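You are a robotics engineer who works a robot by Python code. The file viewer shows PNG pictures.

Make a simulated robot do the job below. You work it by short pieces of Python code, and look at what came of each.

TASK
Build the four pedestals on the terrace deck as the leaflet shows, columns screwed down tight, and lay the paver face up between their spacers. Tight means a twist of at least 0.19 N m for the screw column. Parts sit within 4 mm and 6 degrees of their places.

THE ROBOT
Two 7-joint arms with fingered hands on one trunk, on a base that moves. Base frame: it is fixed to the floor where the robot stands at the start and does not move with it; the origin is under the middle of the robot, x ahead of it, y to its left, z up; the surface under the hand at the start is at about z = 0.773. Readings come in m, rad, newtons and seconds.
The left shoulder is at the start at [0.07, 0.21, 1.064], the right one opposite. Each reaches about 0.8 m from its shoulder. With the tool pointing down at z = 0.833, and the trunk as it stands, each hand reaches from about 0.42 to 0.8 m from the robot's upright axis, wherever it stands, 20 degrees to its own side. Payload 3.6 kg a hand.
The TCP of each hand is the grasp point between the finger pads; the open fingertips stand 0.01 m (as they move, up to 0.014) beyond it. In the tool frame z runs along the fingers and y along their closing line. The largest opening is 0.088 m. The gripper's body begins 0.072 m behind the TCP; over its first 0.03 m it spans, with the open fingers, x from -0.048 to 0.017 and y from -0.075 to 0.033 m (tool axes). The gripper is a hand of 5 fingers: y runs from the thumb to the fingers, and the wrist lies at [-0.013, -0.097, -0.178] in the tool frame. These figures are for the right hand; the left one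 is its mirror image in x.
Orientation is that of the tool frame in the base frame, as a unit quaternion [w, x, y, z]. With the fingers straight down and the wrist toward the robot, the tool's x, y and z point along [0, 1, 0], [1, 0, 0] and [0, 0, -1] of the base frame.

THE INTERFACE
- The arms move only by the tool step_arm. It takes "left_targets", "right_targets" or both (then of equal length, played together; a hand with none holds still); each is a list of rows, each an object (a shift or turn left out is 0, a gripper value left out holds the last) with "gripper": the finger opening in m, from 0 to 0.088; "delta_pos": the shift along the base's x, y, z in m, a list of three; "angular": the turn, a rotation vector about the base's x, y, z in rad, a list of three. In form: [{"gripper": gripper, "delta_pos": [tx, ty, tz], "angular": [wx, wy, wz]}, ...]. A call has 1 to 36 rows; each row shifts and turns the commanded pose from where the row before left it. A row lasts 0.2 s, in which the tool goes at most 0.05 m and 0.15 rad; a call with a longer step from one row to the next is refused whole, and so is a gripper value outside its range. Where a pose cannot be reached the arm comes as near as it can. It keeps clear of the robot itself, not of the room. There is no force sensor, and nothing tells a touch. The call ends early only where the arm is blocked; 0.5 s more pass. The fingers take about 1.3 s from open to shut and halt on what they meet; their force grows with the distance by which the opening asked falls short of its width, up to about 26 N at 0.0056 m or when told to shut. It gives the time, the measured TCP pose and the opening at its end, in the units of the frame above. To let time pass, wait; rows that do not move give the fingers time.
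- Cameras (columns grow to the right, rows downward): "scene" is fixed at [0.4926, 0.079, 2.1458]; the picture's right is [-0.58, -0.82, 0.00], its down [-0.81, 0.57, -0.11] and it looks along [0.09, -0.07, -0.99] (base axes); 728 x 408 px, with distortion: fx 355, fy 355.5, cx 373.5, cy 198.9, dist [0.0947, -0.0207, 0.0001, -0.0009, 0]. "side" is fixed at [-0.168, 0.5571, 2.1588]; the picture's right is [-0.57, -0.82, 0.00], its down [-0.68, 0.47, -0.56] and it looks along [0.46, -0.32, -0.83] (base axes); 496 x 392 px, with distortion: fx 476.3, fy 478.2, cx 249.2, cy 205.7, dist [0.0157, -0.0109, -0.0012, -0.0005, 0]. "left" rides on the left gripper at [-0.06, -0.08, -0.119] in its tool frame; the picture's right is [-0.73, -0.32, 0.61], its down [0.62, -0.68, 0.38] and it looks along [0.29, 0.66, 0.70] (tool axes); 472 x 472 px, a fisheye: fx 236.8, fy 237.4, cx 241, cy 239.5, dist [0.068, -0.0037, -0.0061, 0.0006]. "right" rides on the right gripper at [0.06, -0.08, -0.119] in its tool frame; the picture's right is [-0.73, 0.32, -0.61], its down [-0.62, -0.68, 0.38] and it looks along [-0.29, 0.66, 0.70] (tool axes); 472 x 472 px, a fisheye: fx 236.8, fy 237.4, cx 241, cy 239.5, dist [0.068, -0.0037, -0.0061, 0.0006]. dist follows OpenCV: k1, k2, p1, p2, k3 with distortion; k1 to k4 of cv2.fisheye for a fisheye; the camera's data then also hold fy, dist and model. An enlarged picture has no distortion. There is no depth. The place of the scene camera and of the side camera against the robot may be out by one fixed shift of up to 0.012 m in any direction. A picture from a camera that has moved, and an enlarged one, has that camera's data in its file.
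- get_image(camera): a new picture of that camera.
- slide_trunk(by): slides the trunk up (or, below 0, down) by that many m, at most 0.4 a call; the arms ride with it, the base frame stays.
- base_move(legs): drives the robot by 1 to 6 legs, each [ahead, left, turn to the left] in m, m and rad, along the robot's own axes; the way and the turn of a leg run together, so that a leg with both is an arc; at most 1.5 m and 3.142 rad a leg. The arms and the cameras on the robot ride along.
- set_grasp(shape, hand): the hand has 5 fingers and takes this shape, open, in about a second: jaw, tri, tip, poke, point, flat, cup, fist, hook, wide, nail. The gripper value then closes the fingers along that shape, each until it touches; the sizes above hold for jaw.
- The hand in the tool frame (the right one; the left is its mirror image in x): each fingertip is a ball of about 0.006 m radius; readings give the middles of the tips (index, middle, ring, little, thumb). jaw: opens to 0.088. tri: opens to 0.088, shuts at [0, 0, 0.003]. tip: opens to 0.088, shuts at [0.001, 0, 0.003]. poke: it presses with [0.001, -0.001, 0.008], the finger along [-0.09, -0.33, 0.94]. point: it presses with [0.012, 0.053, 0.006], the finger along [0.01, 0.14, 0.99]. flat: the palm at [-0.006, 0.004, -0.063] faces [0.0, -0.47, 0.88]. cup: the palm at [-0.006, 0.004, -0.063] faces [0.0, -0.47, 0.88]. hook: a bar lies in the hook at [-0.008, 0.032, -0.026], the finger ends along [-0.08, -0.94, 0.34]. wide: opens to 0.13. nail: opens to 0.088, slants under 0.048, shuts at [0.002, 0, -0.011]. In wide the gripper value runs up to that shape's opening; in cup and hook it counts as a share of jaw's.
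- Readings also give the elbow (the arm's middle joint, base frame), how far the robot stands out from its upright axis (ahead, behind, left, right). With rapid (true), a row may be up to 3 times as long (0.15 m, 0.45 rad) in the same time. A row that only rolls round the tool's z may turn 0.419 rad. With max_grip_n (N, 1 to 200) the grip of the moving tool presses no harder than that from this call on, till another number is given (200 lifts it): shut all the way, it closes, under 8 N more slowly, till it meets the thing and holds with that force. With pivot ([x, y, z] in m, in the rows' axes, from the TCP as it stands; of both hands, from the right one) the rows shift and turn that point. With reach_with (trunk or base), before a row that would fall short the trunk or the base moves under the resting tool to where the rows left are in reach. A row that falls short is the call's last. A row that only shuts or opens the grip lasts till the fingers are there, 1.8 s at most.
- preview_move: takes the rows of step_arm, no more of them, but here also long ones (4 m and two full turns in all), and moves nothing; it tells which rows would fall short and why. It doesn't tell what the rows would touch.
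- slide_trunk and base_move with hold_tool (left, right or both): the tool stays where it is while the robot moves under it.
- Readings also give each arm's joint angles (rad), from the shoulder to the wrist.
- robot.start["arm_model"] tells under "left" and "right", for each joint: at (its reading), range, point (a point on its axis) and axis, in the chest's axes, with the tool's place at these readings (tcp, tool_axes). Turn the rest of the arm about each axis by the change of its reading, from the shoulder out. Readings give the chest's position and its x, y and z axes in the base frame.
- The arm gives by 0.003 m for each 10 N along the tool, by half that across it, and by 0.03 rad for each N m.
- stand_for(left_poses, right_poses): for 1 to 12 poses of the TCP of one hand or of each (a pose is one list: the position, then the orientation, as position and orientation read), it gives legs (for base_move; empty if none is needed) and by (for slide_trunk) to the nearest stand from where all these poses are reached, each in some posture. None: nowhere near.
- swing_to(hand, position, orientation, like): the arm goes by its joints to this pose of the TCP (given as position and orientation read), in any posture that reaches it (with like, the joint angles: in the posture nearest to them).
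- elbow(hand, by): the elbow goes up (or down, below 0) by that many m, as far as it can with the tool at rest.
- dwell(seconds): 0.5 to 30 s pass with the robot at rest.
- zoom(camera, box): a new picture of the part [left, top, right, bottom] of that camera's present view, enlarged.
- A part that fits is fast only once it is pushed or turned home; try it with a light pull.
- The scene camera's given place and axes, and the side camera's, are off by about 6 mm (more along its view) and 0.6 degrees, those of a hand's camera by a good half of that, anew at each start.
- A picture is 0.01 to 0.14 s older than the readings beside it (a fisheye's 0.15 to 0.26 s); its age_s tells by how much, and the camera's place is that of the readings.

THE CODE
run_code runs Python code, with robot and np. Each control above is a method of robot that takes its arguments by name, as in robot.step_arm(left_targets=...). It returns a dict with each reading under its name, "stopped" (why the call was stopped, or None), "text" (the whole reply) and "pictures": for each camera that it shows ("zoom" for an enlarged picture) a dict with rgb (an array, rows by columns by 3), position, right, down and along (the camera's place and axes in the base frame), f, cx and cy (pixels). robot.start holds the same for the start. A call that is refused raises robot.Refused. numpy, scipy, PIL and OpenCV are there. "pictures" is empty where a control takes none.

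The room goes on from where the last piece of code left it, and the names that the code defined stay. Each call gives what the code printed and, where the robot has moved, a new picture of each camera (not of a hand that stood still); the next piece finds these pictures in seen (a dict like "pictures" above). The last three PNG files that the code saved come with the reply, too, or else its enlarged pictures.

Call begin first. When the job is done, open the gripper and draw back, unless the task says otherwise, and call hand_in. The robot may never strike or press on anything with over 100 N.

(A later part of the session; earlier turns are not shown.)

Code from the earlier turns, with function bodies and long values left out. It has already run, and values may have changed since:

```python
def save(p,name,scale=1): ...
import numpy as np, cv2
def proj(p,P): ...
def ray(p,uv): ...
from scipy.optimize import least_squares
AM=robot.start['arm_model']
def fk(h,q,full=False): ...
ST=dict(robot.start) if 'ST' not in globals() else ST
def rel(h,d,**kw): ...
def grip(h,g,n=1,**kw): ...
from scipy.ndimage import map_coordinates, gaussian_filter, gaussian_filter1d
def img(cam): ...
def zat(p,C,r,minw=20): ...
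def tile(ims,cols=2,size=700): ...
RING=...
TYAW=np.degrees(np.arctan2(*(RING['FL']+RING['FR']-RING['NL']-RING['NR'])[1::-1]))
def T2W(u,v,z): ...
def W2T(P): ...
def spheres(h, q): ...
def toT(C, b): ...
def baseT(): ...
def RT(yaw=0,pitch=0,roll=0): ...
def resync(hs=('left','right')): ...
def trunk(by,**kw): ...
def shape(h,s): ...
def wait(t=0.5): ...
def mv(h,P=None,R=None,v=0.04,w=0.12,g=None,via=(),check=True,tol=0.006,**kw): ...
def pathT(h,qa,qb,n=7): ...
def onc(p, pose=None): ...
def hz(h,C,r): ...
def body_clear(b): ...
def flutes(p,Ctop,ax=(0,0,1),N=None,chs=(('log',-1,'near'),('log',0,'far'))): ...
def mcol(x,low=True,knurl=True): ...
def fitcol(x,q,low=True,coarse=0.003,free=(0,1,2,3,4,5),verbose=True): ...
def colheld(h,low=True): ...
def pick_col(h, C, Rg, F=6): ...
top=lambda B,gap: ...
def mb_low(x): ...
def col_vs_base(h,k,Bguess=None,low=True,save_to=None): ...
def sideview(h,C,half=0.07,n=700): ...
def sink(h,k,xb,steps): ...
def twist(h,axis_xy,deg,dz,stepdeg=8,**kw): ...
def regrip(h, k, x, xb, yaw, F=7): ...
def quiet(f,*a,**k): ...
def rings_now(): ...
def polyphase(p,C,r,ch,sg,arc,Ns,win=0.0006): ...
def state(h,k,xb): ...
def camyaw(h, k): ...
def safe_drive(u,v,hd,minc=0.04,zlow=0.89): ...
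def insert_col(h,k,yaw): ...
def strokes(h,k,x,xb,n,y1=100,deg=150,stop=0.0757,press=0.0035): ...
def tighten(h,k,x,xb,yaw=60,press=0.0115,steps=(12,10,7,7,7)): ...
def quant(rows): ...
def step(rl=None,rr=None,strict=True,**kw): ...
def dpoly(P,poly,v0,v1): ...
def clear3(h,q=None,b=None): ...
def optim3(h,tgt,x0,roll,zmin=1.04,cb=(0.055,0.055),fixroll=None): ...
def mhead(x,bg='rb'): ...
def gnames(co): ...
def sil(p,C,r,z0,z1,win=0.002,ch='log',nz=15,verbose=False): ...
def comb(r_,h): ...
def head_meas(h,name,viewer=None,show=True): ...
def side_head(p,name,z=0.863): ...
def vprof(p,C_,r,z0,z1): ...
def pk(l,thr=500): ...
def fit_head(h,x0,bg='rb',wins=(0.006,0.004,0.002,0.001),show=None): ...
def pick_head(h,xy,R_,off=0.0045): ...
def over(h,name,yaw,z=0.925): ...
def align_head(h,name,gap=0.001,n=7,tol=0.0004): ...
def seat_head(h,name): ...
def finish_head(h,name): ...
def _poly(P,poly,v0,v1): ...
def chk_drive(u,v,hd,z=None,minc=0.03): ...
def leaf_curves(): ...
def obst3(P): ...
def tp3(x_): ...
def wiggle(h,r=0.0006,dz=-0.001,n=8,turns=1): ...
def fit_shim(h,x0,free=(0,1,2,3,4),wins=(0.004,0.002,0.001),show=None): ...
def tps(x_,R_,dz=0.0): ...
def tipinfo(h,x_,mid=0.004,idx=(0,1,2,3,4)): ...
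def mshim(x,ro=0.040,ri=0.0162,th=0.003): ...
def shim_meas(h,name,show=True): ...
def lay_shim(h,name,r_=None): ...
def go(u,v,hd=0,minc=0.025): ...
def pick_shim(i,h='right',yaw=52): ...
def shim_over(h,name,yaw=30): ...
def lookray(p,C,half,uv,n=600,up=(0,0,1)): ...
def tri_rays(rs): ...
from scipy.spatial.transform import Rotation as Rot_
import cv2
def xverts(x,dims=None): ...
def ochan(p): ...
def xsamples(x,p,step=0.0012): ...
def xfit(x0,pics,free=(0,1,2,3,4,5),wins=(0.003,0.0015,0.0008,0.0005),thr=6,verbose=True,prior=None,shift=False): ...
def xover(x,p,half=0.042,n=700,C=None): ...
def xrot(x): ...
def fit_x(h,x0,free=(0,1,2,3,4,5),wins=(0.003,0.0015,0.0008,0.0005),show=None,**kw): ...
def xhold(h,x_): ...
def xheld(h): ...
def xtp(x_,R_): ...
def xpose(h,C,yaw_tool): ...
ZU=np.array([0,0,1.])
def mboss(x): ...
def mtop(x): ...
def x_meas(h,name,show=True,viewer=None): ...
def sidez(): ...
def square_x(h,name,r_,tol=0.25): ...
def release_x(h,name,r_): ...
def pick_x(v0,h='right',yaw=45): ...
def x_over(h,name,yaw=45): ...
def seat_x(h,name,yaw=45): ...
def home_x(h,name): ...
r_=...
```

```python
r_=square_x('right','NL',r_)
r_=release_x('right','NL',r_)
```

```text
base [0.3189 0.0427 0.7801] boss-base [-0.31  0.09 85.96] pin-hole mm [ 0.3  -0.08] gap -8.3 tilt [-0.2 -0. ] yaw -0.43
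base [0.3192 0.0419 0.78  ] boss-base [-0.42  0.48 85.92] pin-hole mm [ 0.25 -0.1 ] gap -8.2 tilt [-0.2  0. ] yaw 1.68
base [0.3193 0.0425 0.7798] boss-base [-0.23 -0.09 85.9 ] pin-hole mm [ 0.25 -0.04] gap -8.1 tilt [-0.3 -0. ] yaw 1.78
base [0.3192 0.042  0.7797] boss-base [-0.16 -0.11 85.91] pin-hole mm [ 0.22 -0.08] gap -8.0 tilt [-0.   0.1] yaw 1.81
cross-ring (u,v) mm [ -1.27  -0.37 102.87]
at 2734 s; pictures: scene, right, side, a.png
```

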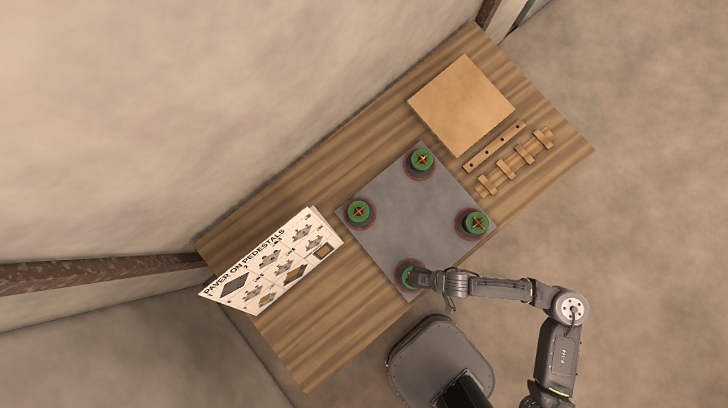

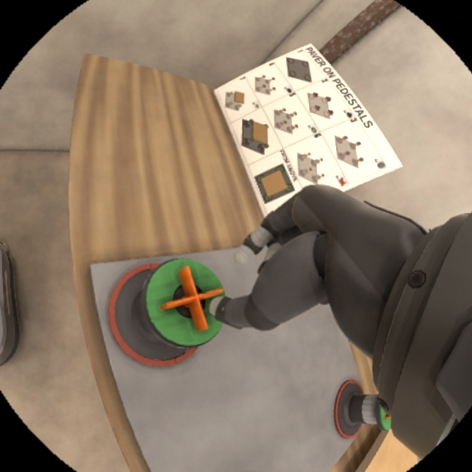

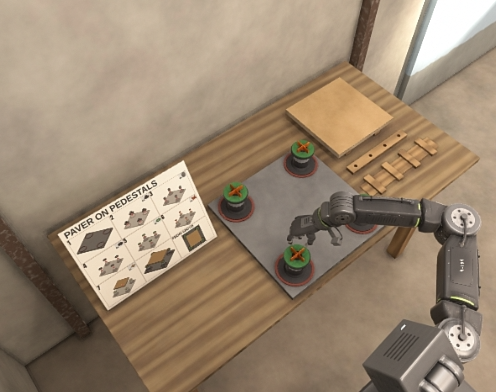

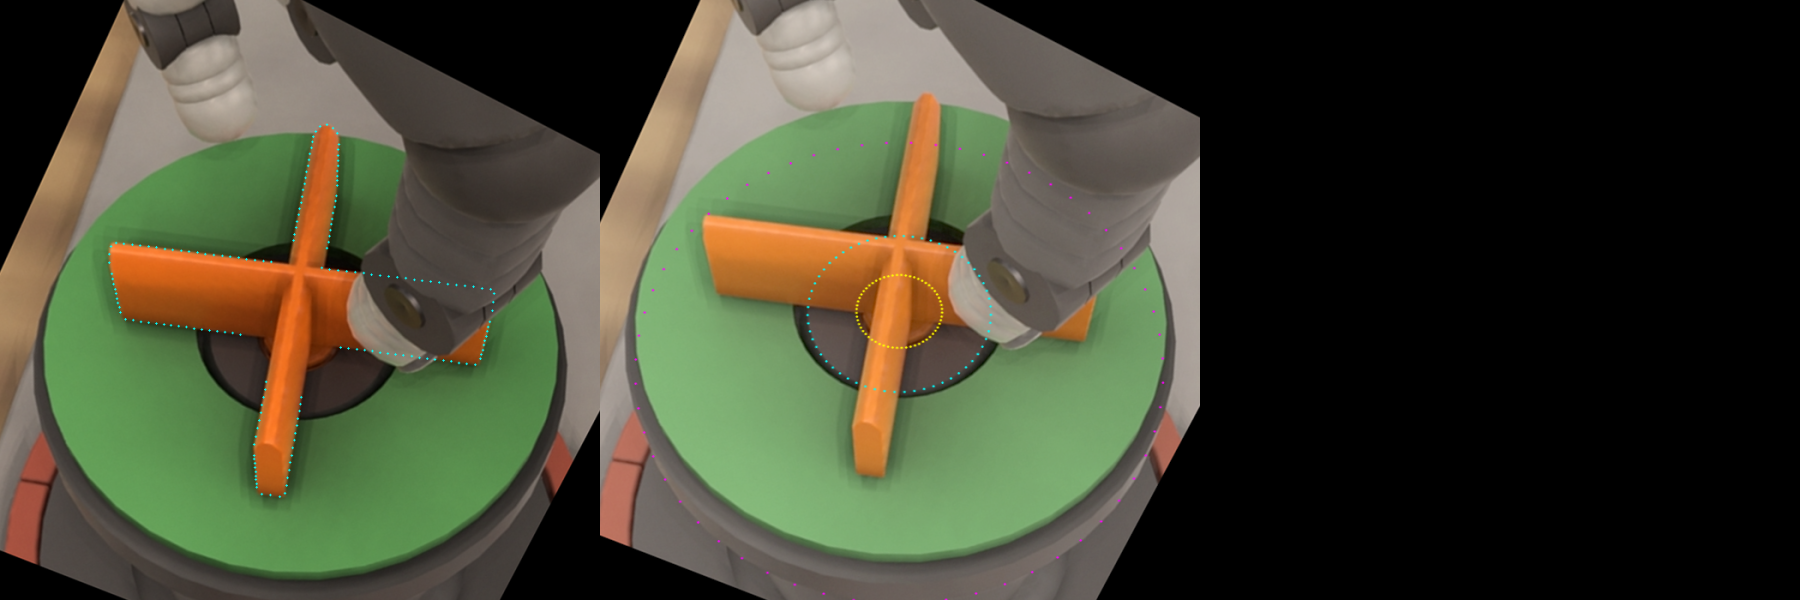

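```python
rel('right',[0,0,0.03],v=0.025)
go(-0.66,-0.30); go(-0.40,-0.30)
PV=[]
for h,(u_,v_,z_,yaw) in [('right',(0.10,-0.56,1.0,50)),('right',(0.12,-0.62,0.90,75)),('right',(0.08,-0.36,0.98,0)),('left',(0.06,-0.20,1.0,-35))]:
    if h=='left': mv('right',T2W(0.10,-0.56,1.0),RT(30))
    mv(h,T2W(u_,v_,z_),RT(yaw)); wait(0.5)
    PV.append(onc(img(h)) if False else hz(h,T2W(0.22,-0.43,0.8),0.2)[0])
save(tile(PV,cols=2,size=800),'a.png')
```

```text
{'sheet': (0.288, 'right', 'tips'), 'strut': (0.323, 'right', 'tips'), 'foot': (0.296, 'right', 'tips'), 'ped': (0.076, 'right', 'thumb'), 'wall': (0.541, 'right', 'fing'), 'body': (0.282,)}
base now [-0.6618 -0.2905] head -0.33 z 1.1026
{'sheet': (0.235, 'left', 'tips'), 'strut': (0.29, 'left', 'fing'), 'foot': (0.278, 'left', 'tips'), 'ped': (0.099, 'left', 'tips'), 'wall': (0.281, 'right', 'fing'), 'body': (0.086,)}
base now [-0.4006 -0.3005] head 0.16 z 1.1023
at 2753 s; pictures: scene, right, left, side, a.png
```

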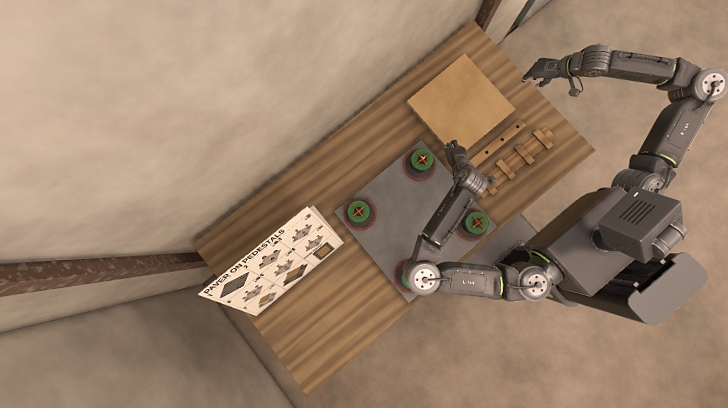

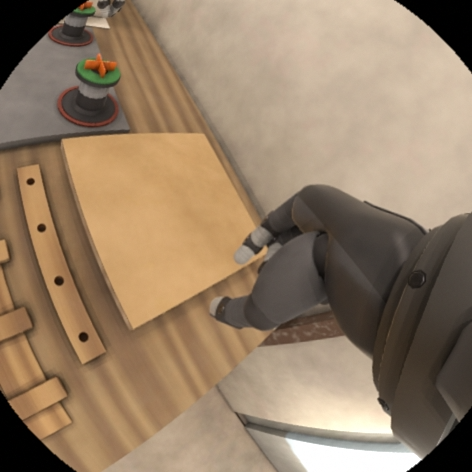

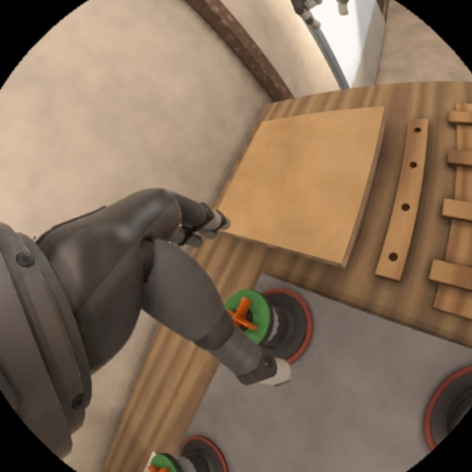

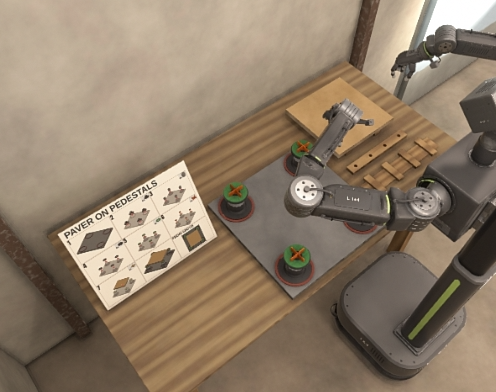

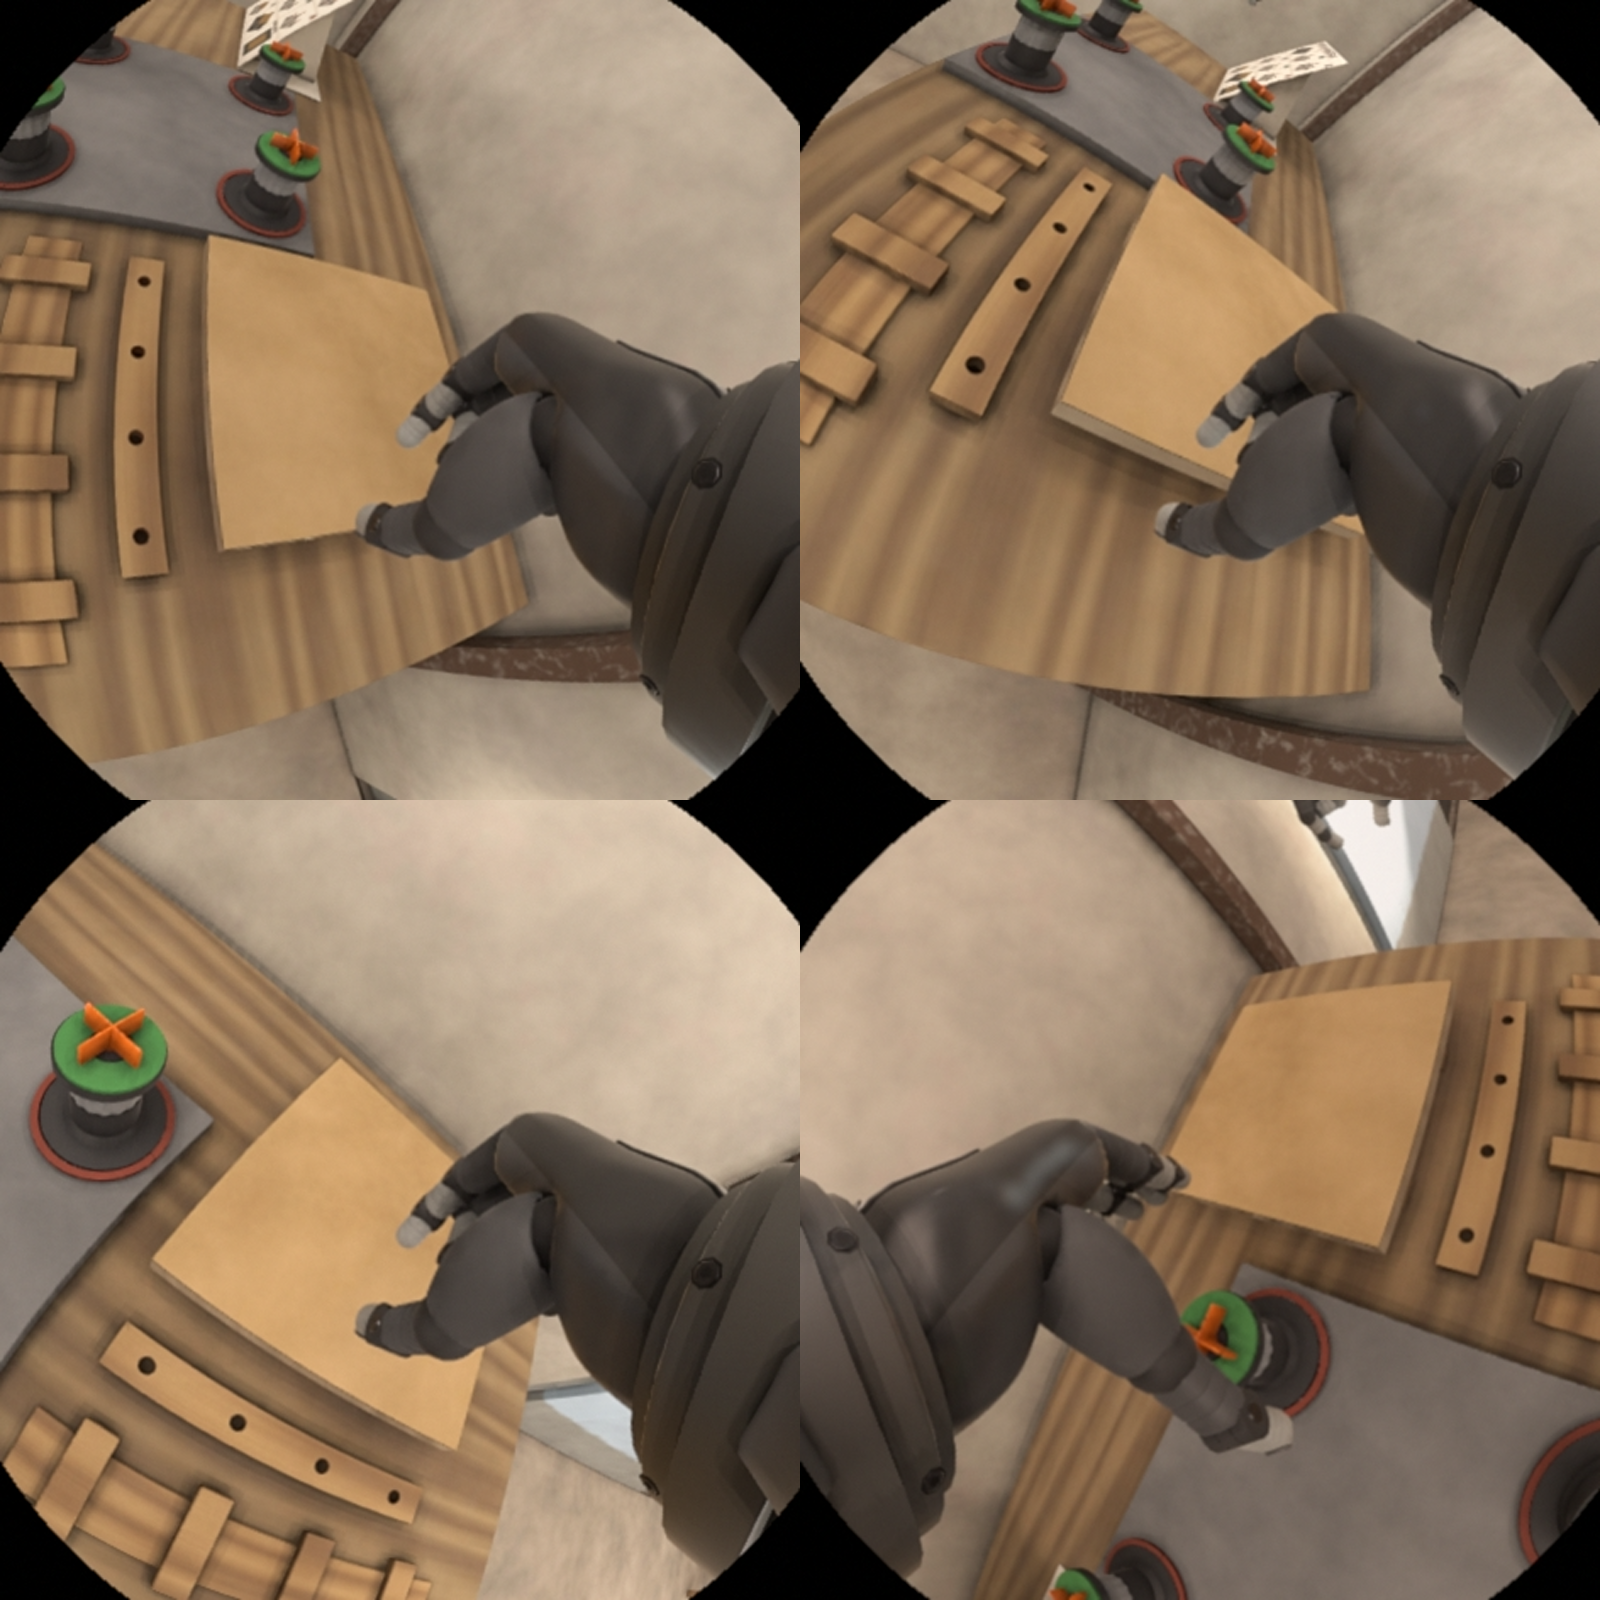

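```python
def prot(x):  # x=[X,Y,Ztop,ax/10,ay/10,yaw/10,Lu,Lv,th]
    return xrot(x)
def pverts(x):
    M=prot(x); a,b=x[6]/2,x[7]/2
    L=np.array([[-a,-b,0],[a,-b,0],[a,b,0],[-a,b,0]]); L=np.r_[L,L-[0,0,x[8]]]
    return np.array(x[:3])+L@M.T
def lum(p):
    if 'lu' not in p: p['lu']=cv2.GaussianBlur(np.log(p['rgb'].astype(np.float32)@np.array([.3,.59,.11],np.float32)+8)*100,(0,0),0.6)
    return p['lu']
def psamples(x,p,step=0.004,bottom=True):
    V=pverts(x); cam=np.array(p['position']); M=prot(x); out=[]; c=V.mean(0)
    H_,W_=p['rgb'].shape[:2]; edges=[]
    for i in range(4):
        j=(i+1)%4; mid=(V[i]+V[j])/2; n3=mid-V[:4].mean(0); n3/=np.linalg.norm(n3)
        vis=(cam-mid)@n3
        edges.append((i,j,n3,-1 if vis>0.012 else 0,vis))
        if bottom and vis>0.03: edges.append((i+4,j+4,n3,0,vis))
    for i,j,n3,sg,vis in edges:
        if i<4 and 0<vis<0.012: continue
        ts=np.arange(0.015,0.986,step/0.3); Pp=V[i]+ts[:,None]*(V[j]-V[i])
        fr=(Pp-cam)@np.array(p['along'])/np.linalg.norm(Pp-cam,axis=1)>0.45
        if not fr.any(): continue
        ts=ts[fr]; Pp=Pp[fr]
        q=proj(p,Pp); q2=proj(p,Pp+(V[j]-V[i])*0.002); q3=proj(p,Pp+n3*0.001)
        e=q2-q; e/=np.linalg.norm(e,axis=1)[:,None]; n=np.c_[e[:,1],-e[:,0]]; n*=np.sign(((q3-q)*n).sum(1))[:,None]
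        ppm=p['f']/np.linalg.norm(Pp-cam,axis=1)
        for a in range(len(ts)):
            if 4<q[a,0]<W_-5 and 4<q[a,1]<H_-5: out.append((i,j,ts[a],n[a],q[a],ppm[a],sg))
    return out
def pfit(x0,pics,free=(0,1,2,5),wins=(0.006,0.003,0.0015),thr=2.0,verbose=True,shift=0,step=0.004,bottom=True,ret=False,extra=None):
    x=np.array(x0,float).copy(); free=list(free); sh=np.zeros((len(pics),3))
    for w in wins:
        data=[]
        for ii,p in enumerate(pics):
            im=lum(p); rows=[]; y=x.copy(); y[:3]+=sh[ii]
            for i,j,t,n,q,ppm,sg in psamples(y,p,step,bottom):
                wp=max(w*ppm,1.5); ts=np.arange(-wp-2,wp+2.01,0.25); uv=q+ts[:,None]*n
                if uv.min()<0 or uv[:,0].max()>im.shape[1]-1 or uv[:,1].max()>im.shape[0]-1: continue
                pr=map_coordinates(im,[uv[:,1],uv[:,0]],order=1); g=gaussian_filter1d(pr,2.5,order=1)*4
                g=-g if sg<0 else np.abs(g)
                gi=g[8:-8]; a=int(np.argmax(gi))
                if gi[a]<thr or a==0 or a==len(gi)-1: continue
                a+=8; o=ts[a]+0.25*0.5*(g[a-1]-g[a+1])/(g[a-1]-2*g[a]+g[a+1]-1e-9)
                rows.append((i,j,t,*n,*(q+o*n),ppm))
            data.append((p,np.array(rows)))
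        def res(z):
            y=x.copy(); y[free]=z[:len(free)]; V=pverts(y); r=[]
            for ii,(p,a) in enumerate(data):
                if len(a)==0: continue
                i,j=a[:,0].astype(int),a[:,1].astype(int); Pp=V[i]+a[:,2:3]*(V[j]-V[i])
                if shift: Pp=Pp+z[len(free)+3*ii:len(free)+3*ii+3]
                r.append(((proj(p,Pp)-a[:,5:7])*a[:,3:5]).sum(1)/a[:,7]*1e3)
            if shift: r.append(z[len(free):]/shift*0.3)
            if extra is not None: r.append(extra(y))
            return np.concatenate(r)
        s=least_squares(res,np.r_[x[free],sh.ravel() if shift else []],loss='cauchy',f_scale=max(0.2,w*1e3/6),x_scale=1e-3); x[free]=s.x[:len(free)]
        if shift: sh=s.x[len(free):].reshape(-1,3)
    r=np.abs(s.fun)
    if verbose: print('pfit T',(W2T(x[:3])*1e3).round(1),'tilt',np.degrees(x[3:5]*10).round(2),'yaw %.2f'%np.degrees(x[5]*10),'dims',(x[6:]*1e3).round(1),'n',len(r),'inl',int((r<0.5).sum()),'med %.2f'%np.median(r),(sh*1e3).round(1).tolist() if shift else '')
    return (x,data) if ret else x
def pover(x,p,scale=2):
    im=cv2.resize(np.ascontiguousarray(p['rgb']),None,fx=scale,fy=scale,interpolation=cv2.INTER_CUBIC)
    for i,j,t,n,q,ppm,sg in psamples(x,p,0.006):
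        cv2.circle(im,(int(round((q[0]+0.5)*scale-0.5)),int(round((q[1]+0.5)*scale-0.5))),1,(0,255,255) if i<4 else (255,0,255),-1)
    return dict(rgb=im)
cs={'NR':[(0,(223,549)),(1,(262,404)),(2,(457,649)),(3,(650,181))],'NL':[(0,(210,236)),(1,(363,174)),(2,(153,462)),(3,(579,449))],'FL':[(0,(427,291)),(2,(341,259))]}
for k,l in cs.items():
    rs=[]
    for i,uv in l:
        rr=ray(PV[i],(np.array(uv)+0.5)*472/800-0.5); rr=np.array(rr); rs.append((np.array(PV[i]['position']),rr/np.linalg.norm(rr)) if rr.ndim==1 else (rr[0],rr[1]))
    P,e=tri_rays(rs); print(k,(W2T(P)*1e3).round(1),(np.array(e)*1e3).round(1))
```

```text
Traceback (most recent call last):
  File "code191", line 71, in <module>
    rr=ray(PV[i],(np.array(uv)+0.5)*472/800-0.5); rr=np.array(rr); rs.append((np.array(PV[i]['position']),rr/np.linalg.norm(rr)) if rr.ndim==1 else (rr[0],rr[1]))
                                                                                                                                                           ~~^^^
IndexError: index 1 is out of bounds for axis 0 with size 1
at 2753 s; pictures: none, as the robot has not moved
```

```python
CP={}
for k,l in cs.items():
    rs=[]
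    for i,uv in l:
        rr=np.array(ray(PV[i],(np.array(uv)+0.5)*472/800-0.5)).ravel(); rs.append((np.array(PV[i]['position']),rr/np.linalg.norm(rr)))
    P,e=tri_rays(rs); CP[k]=P; print(k,(W2T(P)*1e3).round(1),(np.array(e)*1e3).round(1))
c0=(CP['NR']+CP['FL'])/2
xp=np.array([*c0,0,0,0,0.299,0.299,0.018])
xp=pfit(xp,PV,free=(0,1,2,5,6,7),wins=(0.006,0.004,0.002),bottom=False)
xp=pfit(xp,PV,free=(0,1,2,5,6,7,8),wins=(0.004,0.002,0.001),shift=0.001)
save(tile([pover(xp,p_) for p_ in PV],cols=2,size=800),'a.png')
```

```text
NR [  76.5 -568.2  814.7] [1.1 0.9 0.3 0.6]
NL [  75.7 -270.6  815.1] [0.9 1.5 0.8 1.6]
FL [ 371.7 -271.7  816.6] [0.3 0.3]
pfit T [ 223.1 -419.2  817.3] tilt [0. 0.] yaw 0.07 dims [296.1 297.   18. ] n 889 inl 634 med 0.30 
pfit T [ 223.5 -419.6  817.2] tilt [0. 0.] yaw -0.00 dims [296.9 296.6  21.7] n 1245 inl 1017 med 0.18 [[-0.1, -0.3, 1.1], [0.2, 0.2, 0.2], [-0.0, 2.6, -0.6], [-0.1, -0.1, -0.1]]
at 2753 s; pictures: a.png
```

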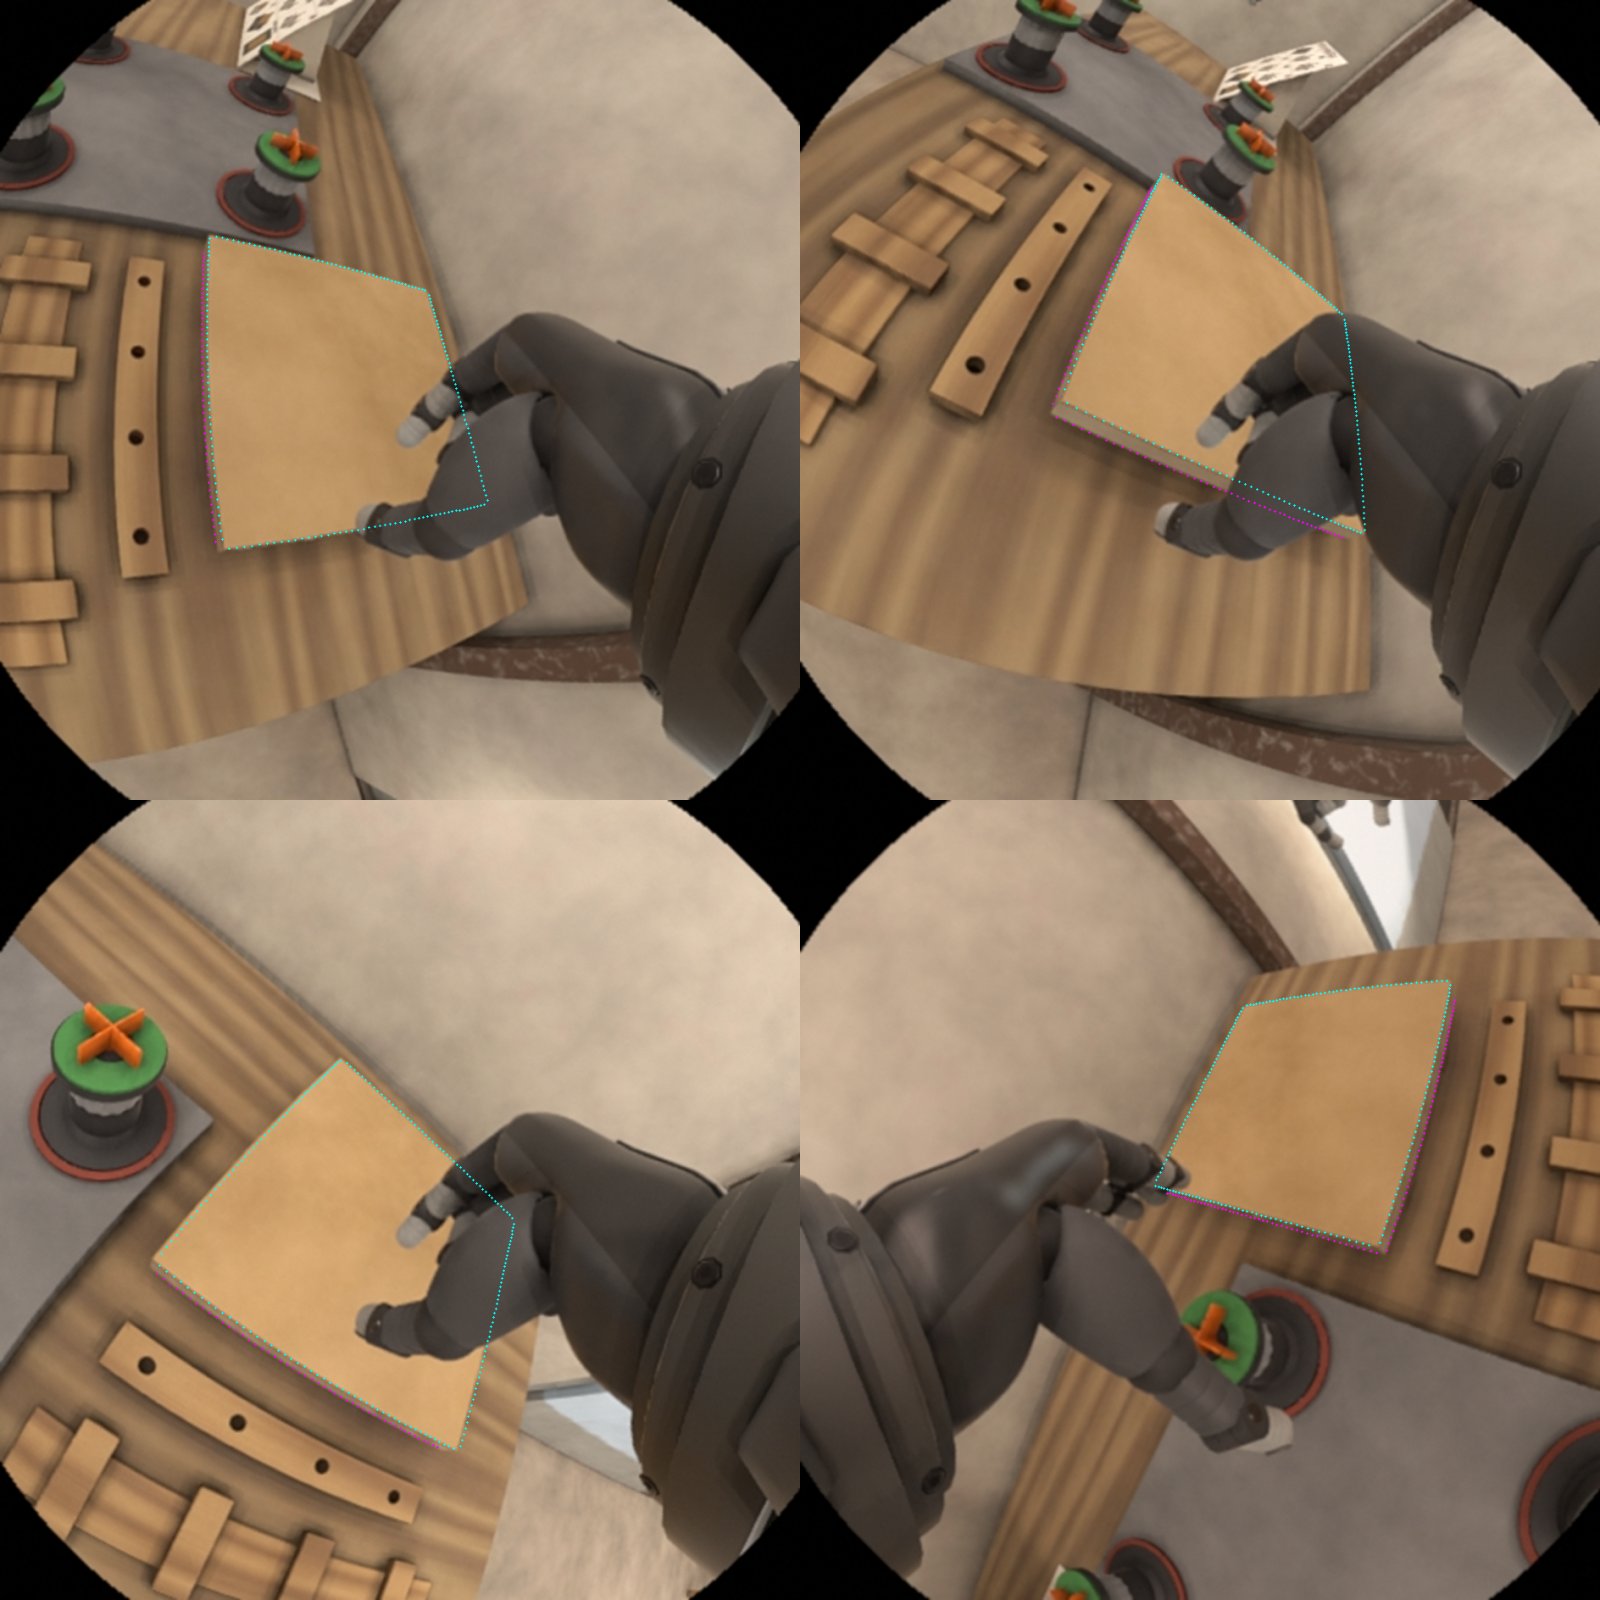

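```python
print({h:np.round([j['range'] for j in (AM[h]['joints'] if 'joints' in AM[h] else [])],2).tolist() for h in AM} if isinstance(AM,dict) else AM)
print(AM['right'].keys())
def Redge(h,al,ph):
    """tool axes in table frame: z inward, al below level, ph toward ahead"""
    a,p=np.radians(al),np.radians(ph); s=1 if h=='right' else -1
    d=np.array([np.sin(p),s*np.cos(p),0]); z=d*np.cos(a)-ZU*np.sin(a); y=-d*np.sin(a)-ZU*np.cos(a)
    return np.c_[np.cross(y,z),y,z]
```

```text
{'left': [], 'right': []}
dict_keys(['at', 'range', 'point', 'axis', 'slides', 'tcp', 'tool_axes'])
at 2753 s; pictures: none, as the robot has not moved
```

```python
RG={h:np.array(AM[h]['range']) for h in AM}; print(RG['right'].round(2).tolist(),RG['left'].round(2).tolist())
rng=np.random.default_rng(0)
def tochest(Pt,Rt,b):
    Rz_=Rot_.from_rotvec([0,0,b[2]]).as_matrix()
    return Rz_.T@(np.array(Pt)-np.array([b[0],b[1],b[3]])),Rz_.T@Rt
def bestq(h,Pc,Rc,seeds=10,q0s=()):
    rg=RG[h]; out=[]
    def res(q):
        p,R=fk(h,q)[:2]; return np.r_[(p-Pc)*10,Rot_.from_matrix(Rc@R.T).as_rotvec()]
    for k in range(seeds+len(q0s)):
        q0=np.array(q0s[k]) if k<len(q0s) else rg[:,0]+(0.15+0.7*rng.random(7))*(rg[:,1]-rg[:,0])
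        mid=rg.mean(1); hw=(rg[:,1]-rg[:,0])/2
        s=least_squares(lambda q:np.r_[res(q)*30,((q-mid)/hw)**5],np.clip(q0,rg[:,0]+0.01,rg[:,1]-0.01),bounds=(rg[:,0],rg[:,1]),max_nfev=60)
        e=np.linalg.norm(res(s.x))
        if e<0.01:
            m=np.minimum(s.x-rg[:,0],rg[:,1]-s.x).min()
            if not any(np.abs(s.x-o[1]).max()<0.25 for o in out): out.append((m,s.x))
    return sorted(out,key=lambda o:-o[0])
import time; t0=time.time()
for zc in(1.08,1.2):
  b=np.array([-0.34,-0.32,0,zc])
  for al in(20,35):
    for ph in(0,25):
        for h,Pt in(('right',(0.175,-0.548,0.8065)),('left',(0.272,-0.291,0.8065))):
            o=bestq(h,*tochest(Pt,Redge(h,al,ph),b),seeds=6)
            print(zc,al,ph,h,[(round(m,2),q.round(2).tolist()) for m,q in o[:2]])
print(time.time()-t0)
```

```text
[[-1.15, 2.97], [-0.4, 2.57], [-2.57, 2.57], [0.03, 2.51], [-2.86, 2.86], [-1.41, 1.41], [-3.0, 3.0]] [[-1.15, 2.97], [-0.4, 2.57], [-2.57, 2.57], [0.03, 2.51], [-2.86, 2.86], [-1.41, 1.41], [-3.0, 3.0]]
1.08 20 0 right [(np.float64(0.37), [1.44, 1.05, -1.78, 1.51, -1.02, 1.05, -1.35]), (np.float64(0.34), [1.39, 1.06, -1.7, 1.51, 2.08, -1.07, 1.81])]
1.08 20 0 left [(np.float64(0.41), [1.44, 0.42, -1.76, 1.05, -1.02, 1.0, -1.15]), (np.float64(0.37), [1.39, 0.42, -1.65, 1.05, 2.03, -1.04, 2.02])]
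1.08 20 25 right [(np.float64(0.55), [1.18, 1.19, -1.48, 1.79, -1.41, 0.86, -0.69]), (np.float64(0.54), [1.16, 1.19, -1.45, 1.79, 1.73, -0.87, 2.45])]
1.08 20 25 left [(np.float64(0.56), [1.33, 0.55, -1.58, 1.4, -1.56, 0.85, -0.35]), (np.float64(0.27), [1.58, 0.5, -1.99, 1.4, 1.89, -0.62, 2.73])]
1.08 35 0 right [(np.float64(0.32), [1.61, 1.0, -1.91, 1.61, -1.27, 1.09, -1.08]), (np.float64(0.05), [-1.1, 2.38, 0.52, 1.61, 2.36, -0.77, 1.83])]
1.08 35 0 left [(np.float64(0.34), [1.57, 0.32, -1.91, 1.05, -1.13, 1.08, -0.96]), (np.float64(0.32), [1.55, 0.32, -1.88, 1.05, 1.98, -1.09, 2.19])]
1.08 35 25 right [(np.float64(0.39), [1.52, 1.09, -1.8, 1.8, -1.51, 1.03, -0.47]), (np.float64(0.33), [1.53, 1.09, -1.81, 1.8, 1.64, -1.02, 2.67])]
1.08 35 25 left [(np.float64(0.41), [1.54, 0.4, -1.83, 1.29, -1.43, 1.0, -0.29]), (np.float64(0.18), [1.64, 0.37, -2.01, 1.29, 1.87, -0.9, 2.82])]
1.2 20 0 right [(np.float64(0.47), [1.09, 0.9, -1.62, 1.25, -1.06, 0.95, -1.54]), (np.float64(0.42), [1.01, 0.9, -1.48, 1.25, 1.99, -1.0, 1.63])]
1.2 20 0 left [(np.float64(0.43), [1.17, 0.24, -1.65, 0.66, -1.06, 0.98, -1.42]), (np.float64(0.39), [1.12, 0.24, -1.49, 0.66, 1.92, -1.03, 1.74])]
1.2 20 25 right [(np.float64(0.69), [0.83, 1.03, -1.33, 1.55, -1.47, 0.73, -0.87]), (np.float64(0.69), [0.83, 1.03, -1.33, 1.55, 1.67, -0.73, 2.27])]
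1.2 20 25 left [(np.float64(0.67), [1.05, 0.42, -1.48, 1.12, -1.64, 0.74, -0.57]), (np.float64(0.41), [0.79, 0.33, -0.96, 1.12, 1.14, -1.0, 2.49])]
1.2 35 0 right [(np.float64(0.44), [1.21, 0.9, -1.71, 1.4, -1.41, 0.97, -1.18]), (np.float64(0.44), [1.19, 0.9, -1.7, 1.4, 1.72, -0.98, 1.97])]
1.2 35 0 left [(np.float64(0.39), [1.26, 0.19, -1.76, 0.74, -1.29, 1.02, -1.13]), (np.float64(0.38), [1.24, 0.2, -1.72, 0.74, 1.81, -1.04, 2.02])]
1.2 35 25 right [(np.float64(0.53), [1.1, 0.98, -1.6, 1.59, -1.68, 0.89, -0.55]), (np.float64(0.43), [0.92, 0.97, -1.35, 1.59, 1.38, -0.99, 2.57])]
1.2 35 25 left [(np.float64(0.49), [1.22, 0.31, -1.69, 1.04, -1.62, 0.92, -0.41]), (np.float64(0.29), [1.12, 0.31, -1.47, 1.04, 1.35, -1.03, 2.71])]
23.988791465759277
at 2753 s; pictures: none, as the robot has not moved
```

```python
go(-0.82,-0.30)
ps_=img('scene')
SC={}
for k in RING:
    c=np.array([*RING[k][:2],0.875]); z_=zat(ps_,c,0.05); SC[k]=z_
XK={}
for k in RING:
    x_=np.array([*RING[k][:2],0.8829,0,0,0])
    XK[k]=xfit(x_,[SC[k]],free=(0,1,5),wins=(0.004,0.002,0.001),thr=4)
V=pverts(xp); PZ=[zat(ps_,c,0.075) for c in list(V[:4])+[(V[i]+V[(i+1)%4])/2 for i in range(4)]]
print(PZ[0]['f'],PZ[0]['rgb'].shape,SC['NR']['f'])
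xs_=pfit(xp,PZ,free=(0,1,5,6,7),wins=(0.004,0.002,0.001),bottom=False)
save(tile([xover(XK[k],SC[k],0.05) for k in XK]+[pover(xs_,p_,1) for p_ in PZ[:4]],cols=4,size=450),'a.png')
```

```text
{'sheet': (0.342, 'left', 'elbow'), 'strut': (0.376, 'left', 'elbow'), 'foot': (0.388, 'left', 'elbow'), 'ped': (0.105, 'left', 'thumb'), 'wall': (0.311, 'right', 'fing'), 'body': (0.086,)}
base now [-0.8222 -0.3005] head -0.00 z 1.1021
xfit T [153.6 151.2 882.9] tilt [0. 0.] yaw 0.13 n 153 inl 151 med 0.06  
xfit T [ 153.  -152.6  882.9] tilt [0. 0.] yaw 0.03 n 180 inl 180 med 0.09  
xfit T [-153.7  151.8  882.9] tilt [0. 0.] yaw 1.83 n 164 inl 164 med 0.07  
xfit T [-151.8 -152.6  882.9] tilt [0. 0.] yaw -0.38 n 181 inl 175 med 0.10  
3594.3 (409, 728, 3) 5230.9
pfit T [ 224.6 -418.6  817.2] tilt [0. 0.] yaw 0.04 dims [296.7 296.8  21.7] n 462 inl 462 med 0.07
at 2756 s; pictures: scene, right, left, side, a.png
```

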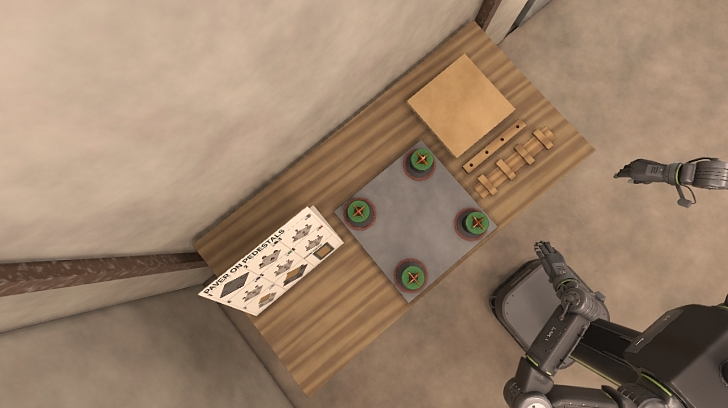

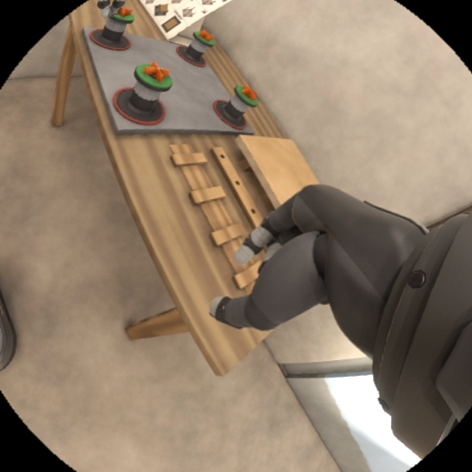

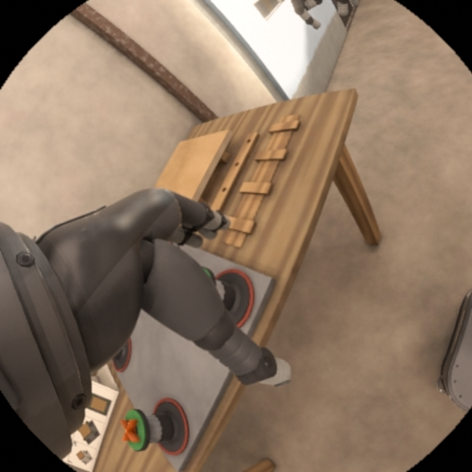

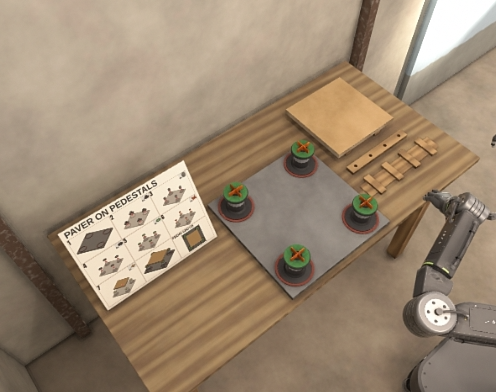

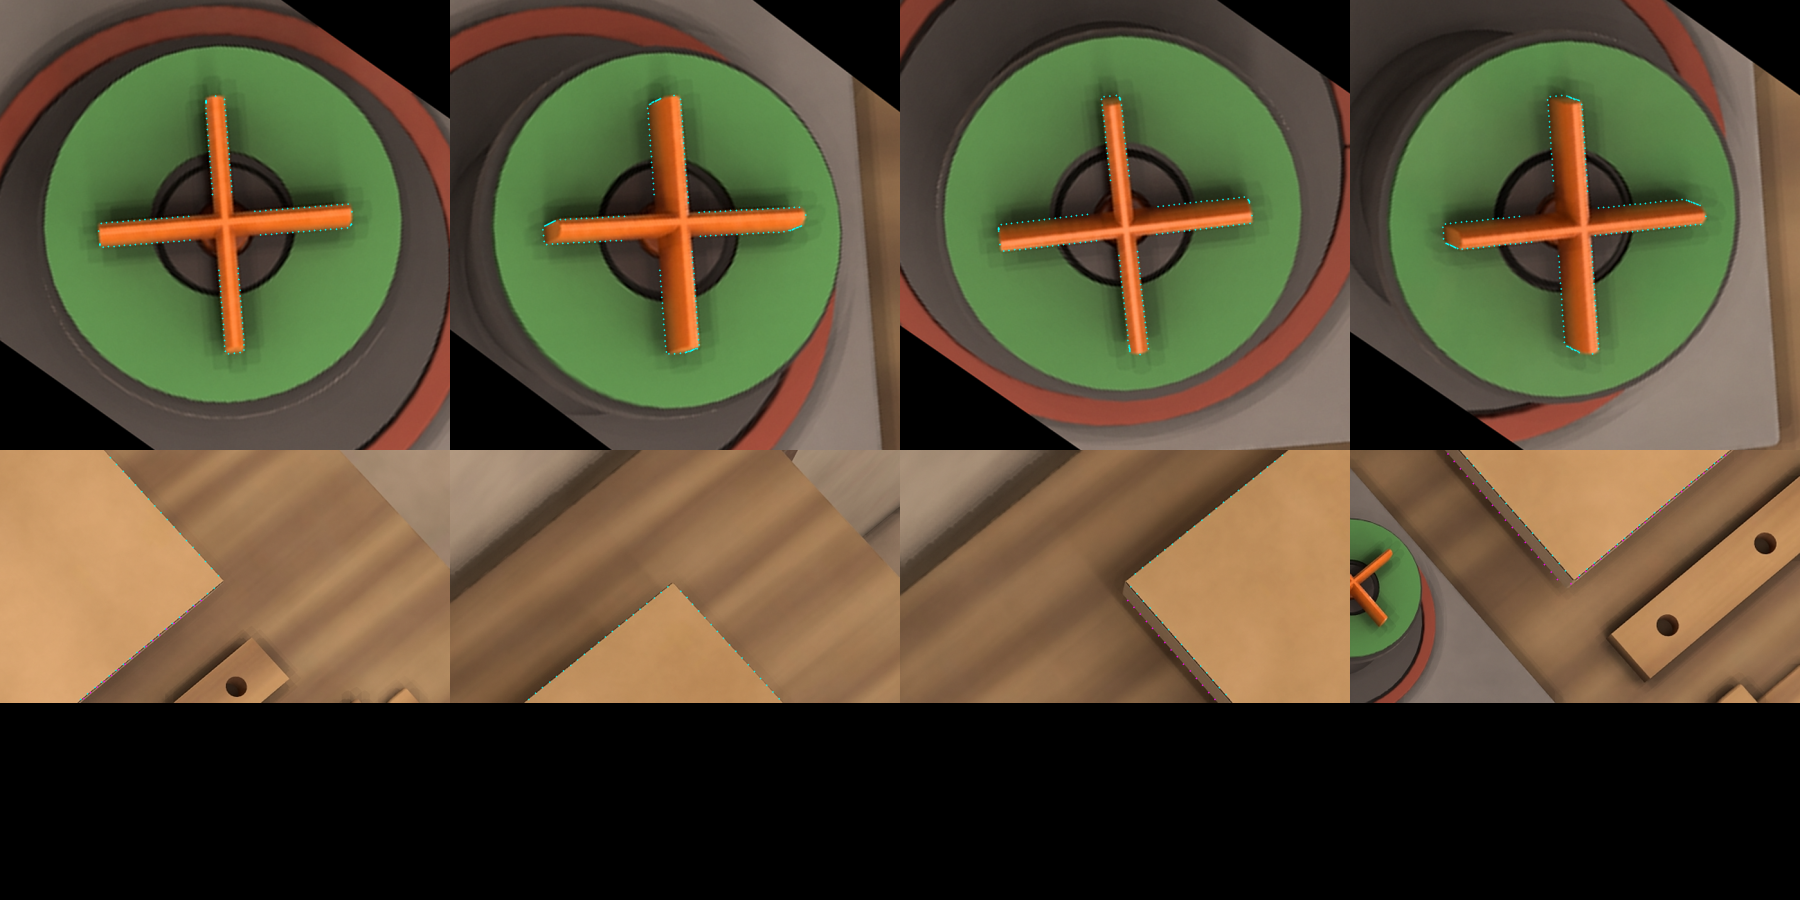

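```python
xp=xs_.copy(); PC=W2T(xp[:3]); print(PC)
AL=22; ZM=0.8065
MT=Rot_.from_rotvec([0,0,np.radians(TYAW)]).as_matrix()
bP=np.array([-0.335,-0.315,0,1.16]); print(body_clear(bP))
PRE={'left':np.array([PC[0]+0.045,PC[1]+0.1484+0.010,ZM]),'right':np.array([PC[0]-0.045,PC[1]-0.1484-0.010,ZM])}
QP={}
for h in PRE:
    o=bestq(h,*tochest(PRE[h],Redge(h,AL,0),bP),seeds=0,q0s=[[1.1,0.6,-1.5,1.0,2.0,-1.0,1.7]]); QP[h]=o[0][1]; print(h,round(o[0][0],2),QP[h].round(2),clear3(h,QP[h],bP))
    C_,r__,nm=spheres(h,QP[h]); Pp=toT(C_,bP)
    print('  lowest',sorted([(round(float(p_[2]-rr),3),n_,p_[:2].round(3).tolist()) for p_,rr,n_ in zip(Pp,r__,nm)])[:6])
trunk(1.36-baseT()[3]); resync()
for h in PRE:
    shape(h,'tri'); grip(h,0.04,n=1,max_grip_n=200)
    pathT(h,ST[h+'_joint angles'],QP[h])
```

```text
[ 0.2246 -0.4186  0.8172]
(np.float64(0.14200000000000002), np.float64(0.04867127793433))
left 0.4 [ 1.22  0.41 -1.59  0.94  1.94 -1.01  1.9 ] {'sheet': (0.275, 'fore'), 'strut': (0.349, 'fore'), 'foot': (0.341, 'fore'), 'ped': (0.027, 'wrist2'), 'wall': (0.136, 'cam')}
  lowest [(0.751, 'tips', [0.247, -0.241]), (0.751, 'tips', [0.275, -0.241]), (0.756, 'fing', [0.234, -0.214]), (0.756, 'fing', [0.254, -0.214]), (0.756, 'fing', [0.275, -0.214]), (0.779, 'palm', [0.257, -0.199])]
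right 0.37 [ 1.16  1.   -1.6   1.31  2.04 -1.04  1.63] {'sheet': (0.813, 'thumb'), 'strut': (0.892, 'thumb'), 'foot': (0.818, 'thumb'), 'ped': (0.353, 'thumb'), 'wall': (0.226, 'cam')}
  lowest [(0.751, 'tips', [0.157, -0.596]), (0.751, 'tips', [0.185, -0.596]), (0.756, 'fing', [0.144, -0.624]), (0.756, 'fing', [0.164, -0.624]), (0.756, 'fing', [0.185, -0.624]), (0.779, 'palm', [0.167, -0.638])]
chest z 1.3574
[[-0.363, -0.199, 1.259], [-0.545, 0.135, 1.388]] low 1.247 (0.775, 'fing') (0.757, 'fing')
[[-0.336, -0.216, 1.227], [-0.526, 0.116, 1.371]] low 1.205 (0.745, 'fing') (0.714, 'fing')
[[-0.309, -0.23, 1.192], [-0.509, 0.096, 1.352]] low 1.155 (0.724, 'fing') (0.679, 'fing')
[[-0.282, -0.242, 1.152], [-0.496, 0.075, 1.33]] low 1.104 (0.699, 'fing') (0.651, 'fing')
[[-0.257, -0.249, 1.107], [-0.487, 0.053, 1.306]] low 1.051 (0.685, 'fing') (0.625, 'palm')
[[-0.235, -0.25, 1.057], [-0.481, 0.03, 1.281]] low 0.999 (0.647, 'cam') (0.599, 'palm')
[[-0.22, -0.245, 1.004], [-0.48, 0.006, 1.256]] low 0.949 (0.626, 'cam') (0.567, 'wrist')
[[-0.323, -0.562, 1.26], [-0.639, -0.79, 1.409]] low 1.248 (0.735, 'fing') (0.983, 'tips')
[[-0.316, -0.559, 1.224], [-0.623, -0.785, 1.396]] low 1.203 (0.727, 'fing') (0.97, 'tips')
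[[-0.309, -0.555, 1.186], [-0.608, -0.779, 1.38]] low 1.152 (0.725, 'fing') (0.96, 'tips')
[[-0.304, -0.553, 1.146], [-0.596, -0.773, 1.359]] low 1.101 (0.722, 'fing') (0.953, 'tips')
[[-0.301, -0.553, 1.103], [-0.587, -0.766, 1.336]] low 1.049 (0.73, 'fing') (0.95, 'tips')
[[-0.302, -0.555, 1.055], [-0.582, -0.759, 1.309]] low 0.998 (0.72, 'cam') (0.949, 'tips')
[[-0.31, -0.562, 1.004], [-0.581, -0.752, 1.282]] low 0.949 (0.716, 'cam') (0.942, 'thumb')
at 2766 s; pictures: scene, right, left, side
```

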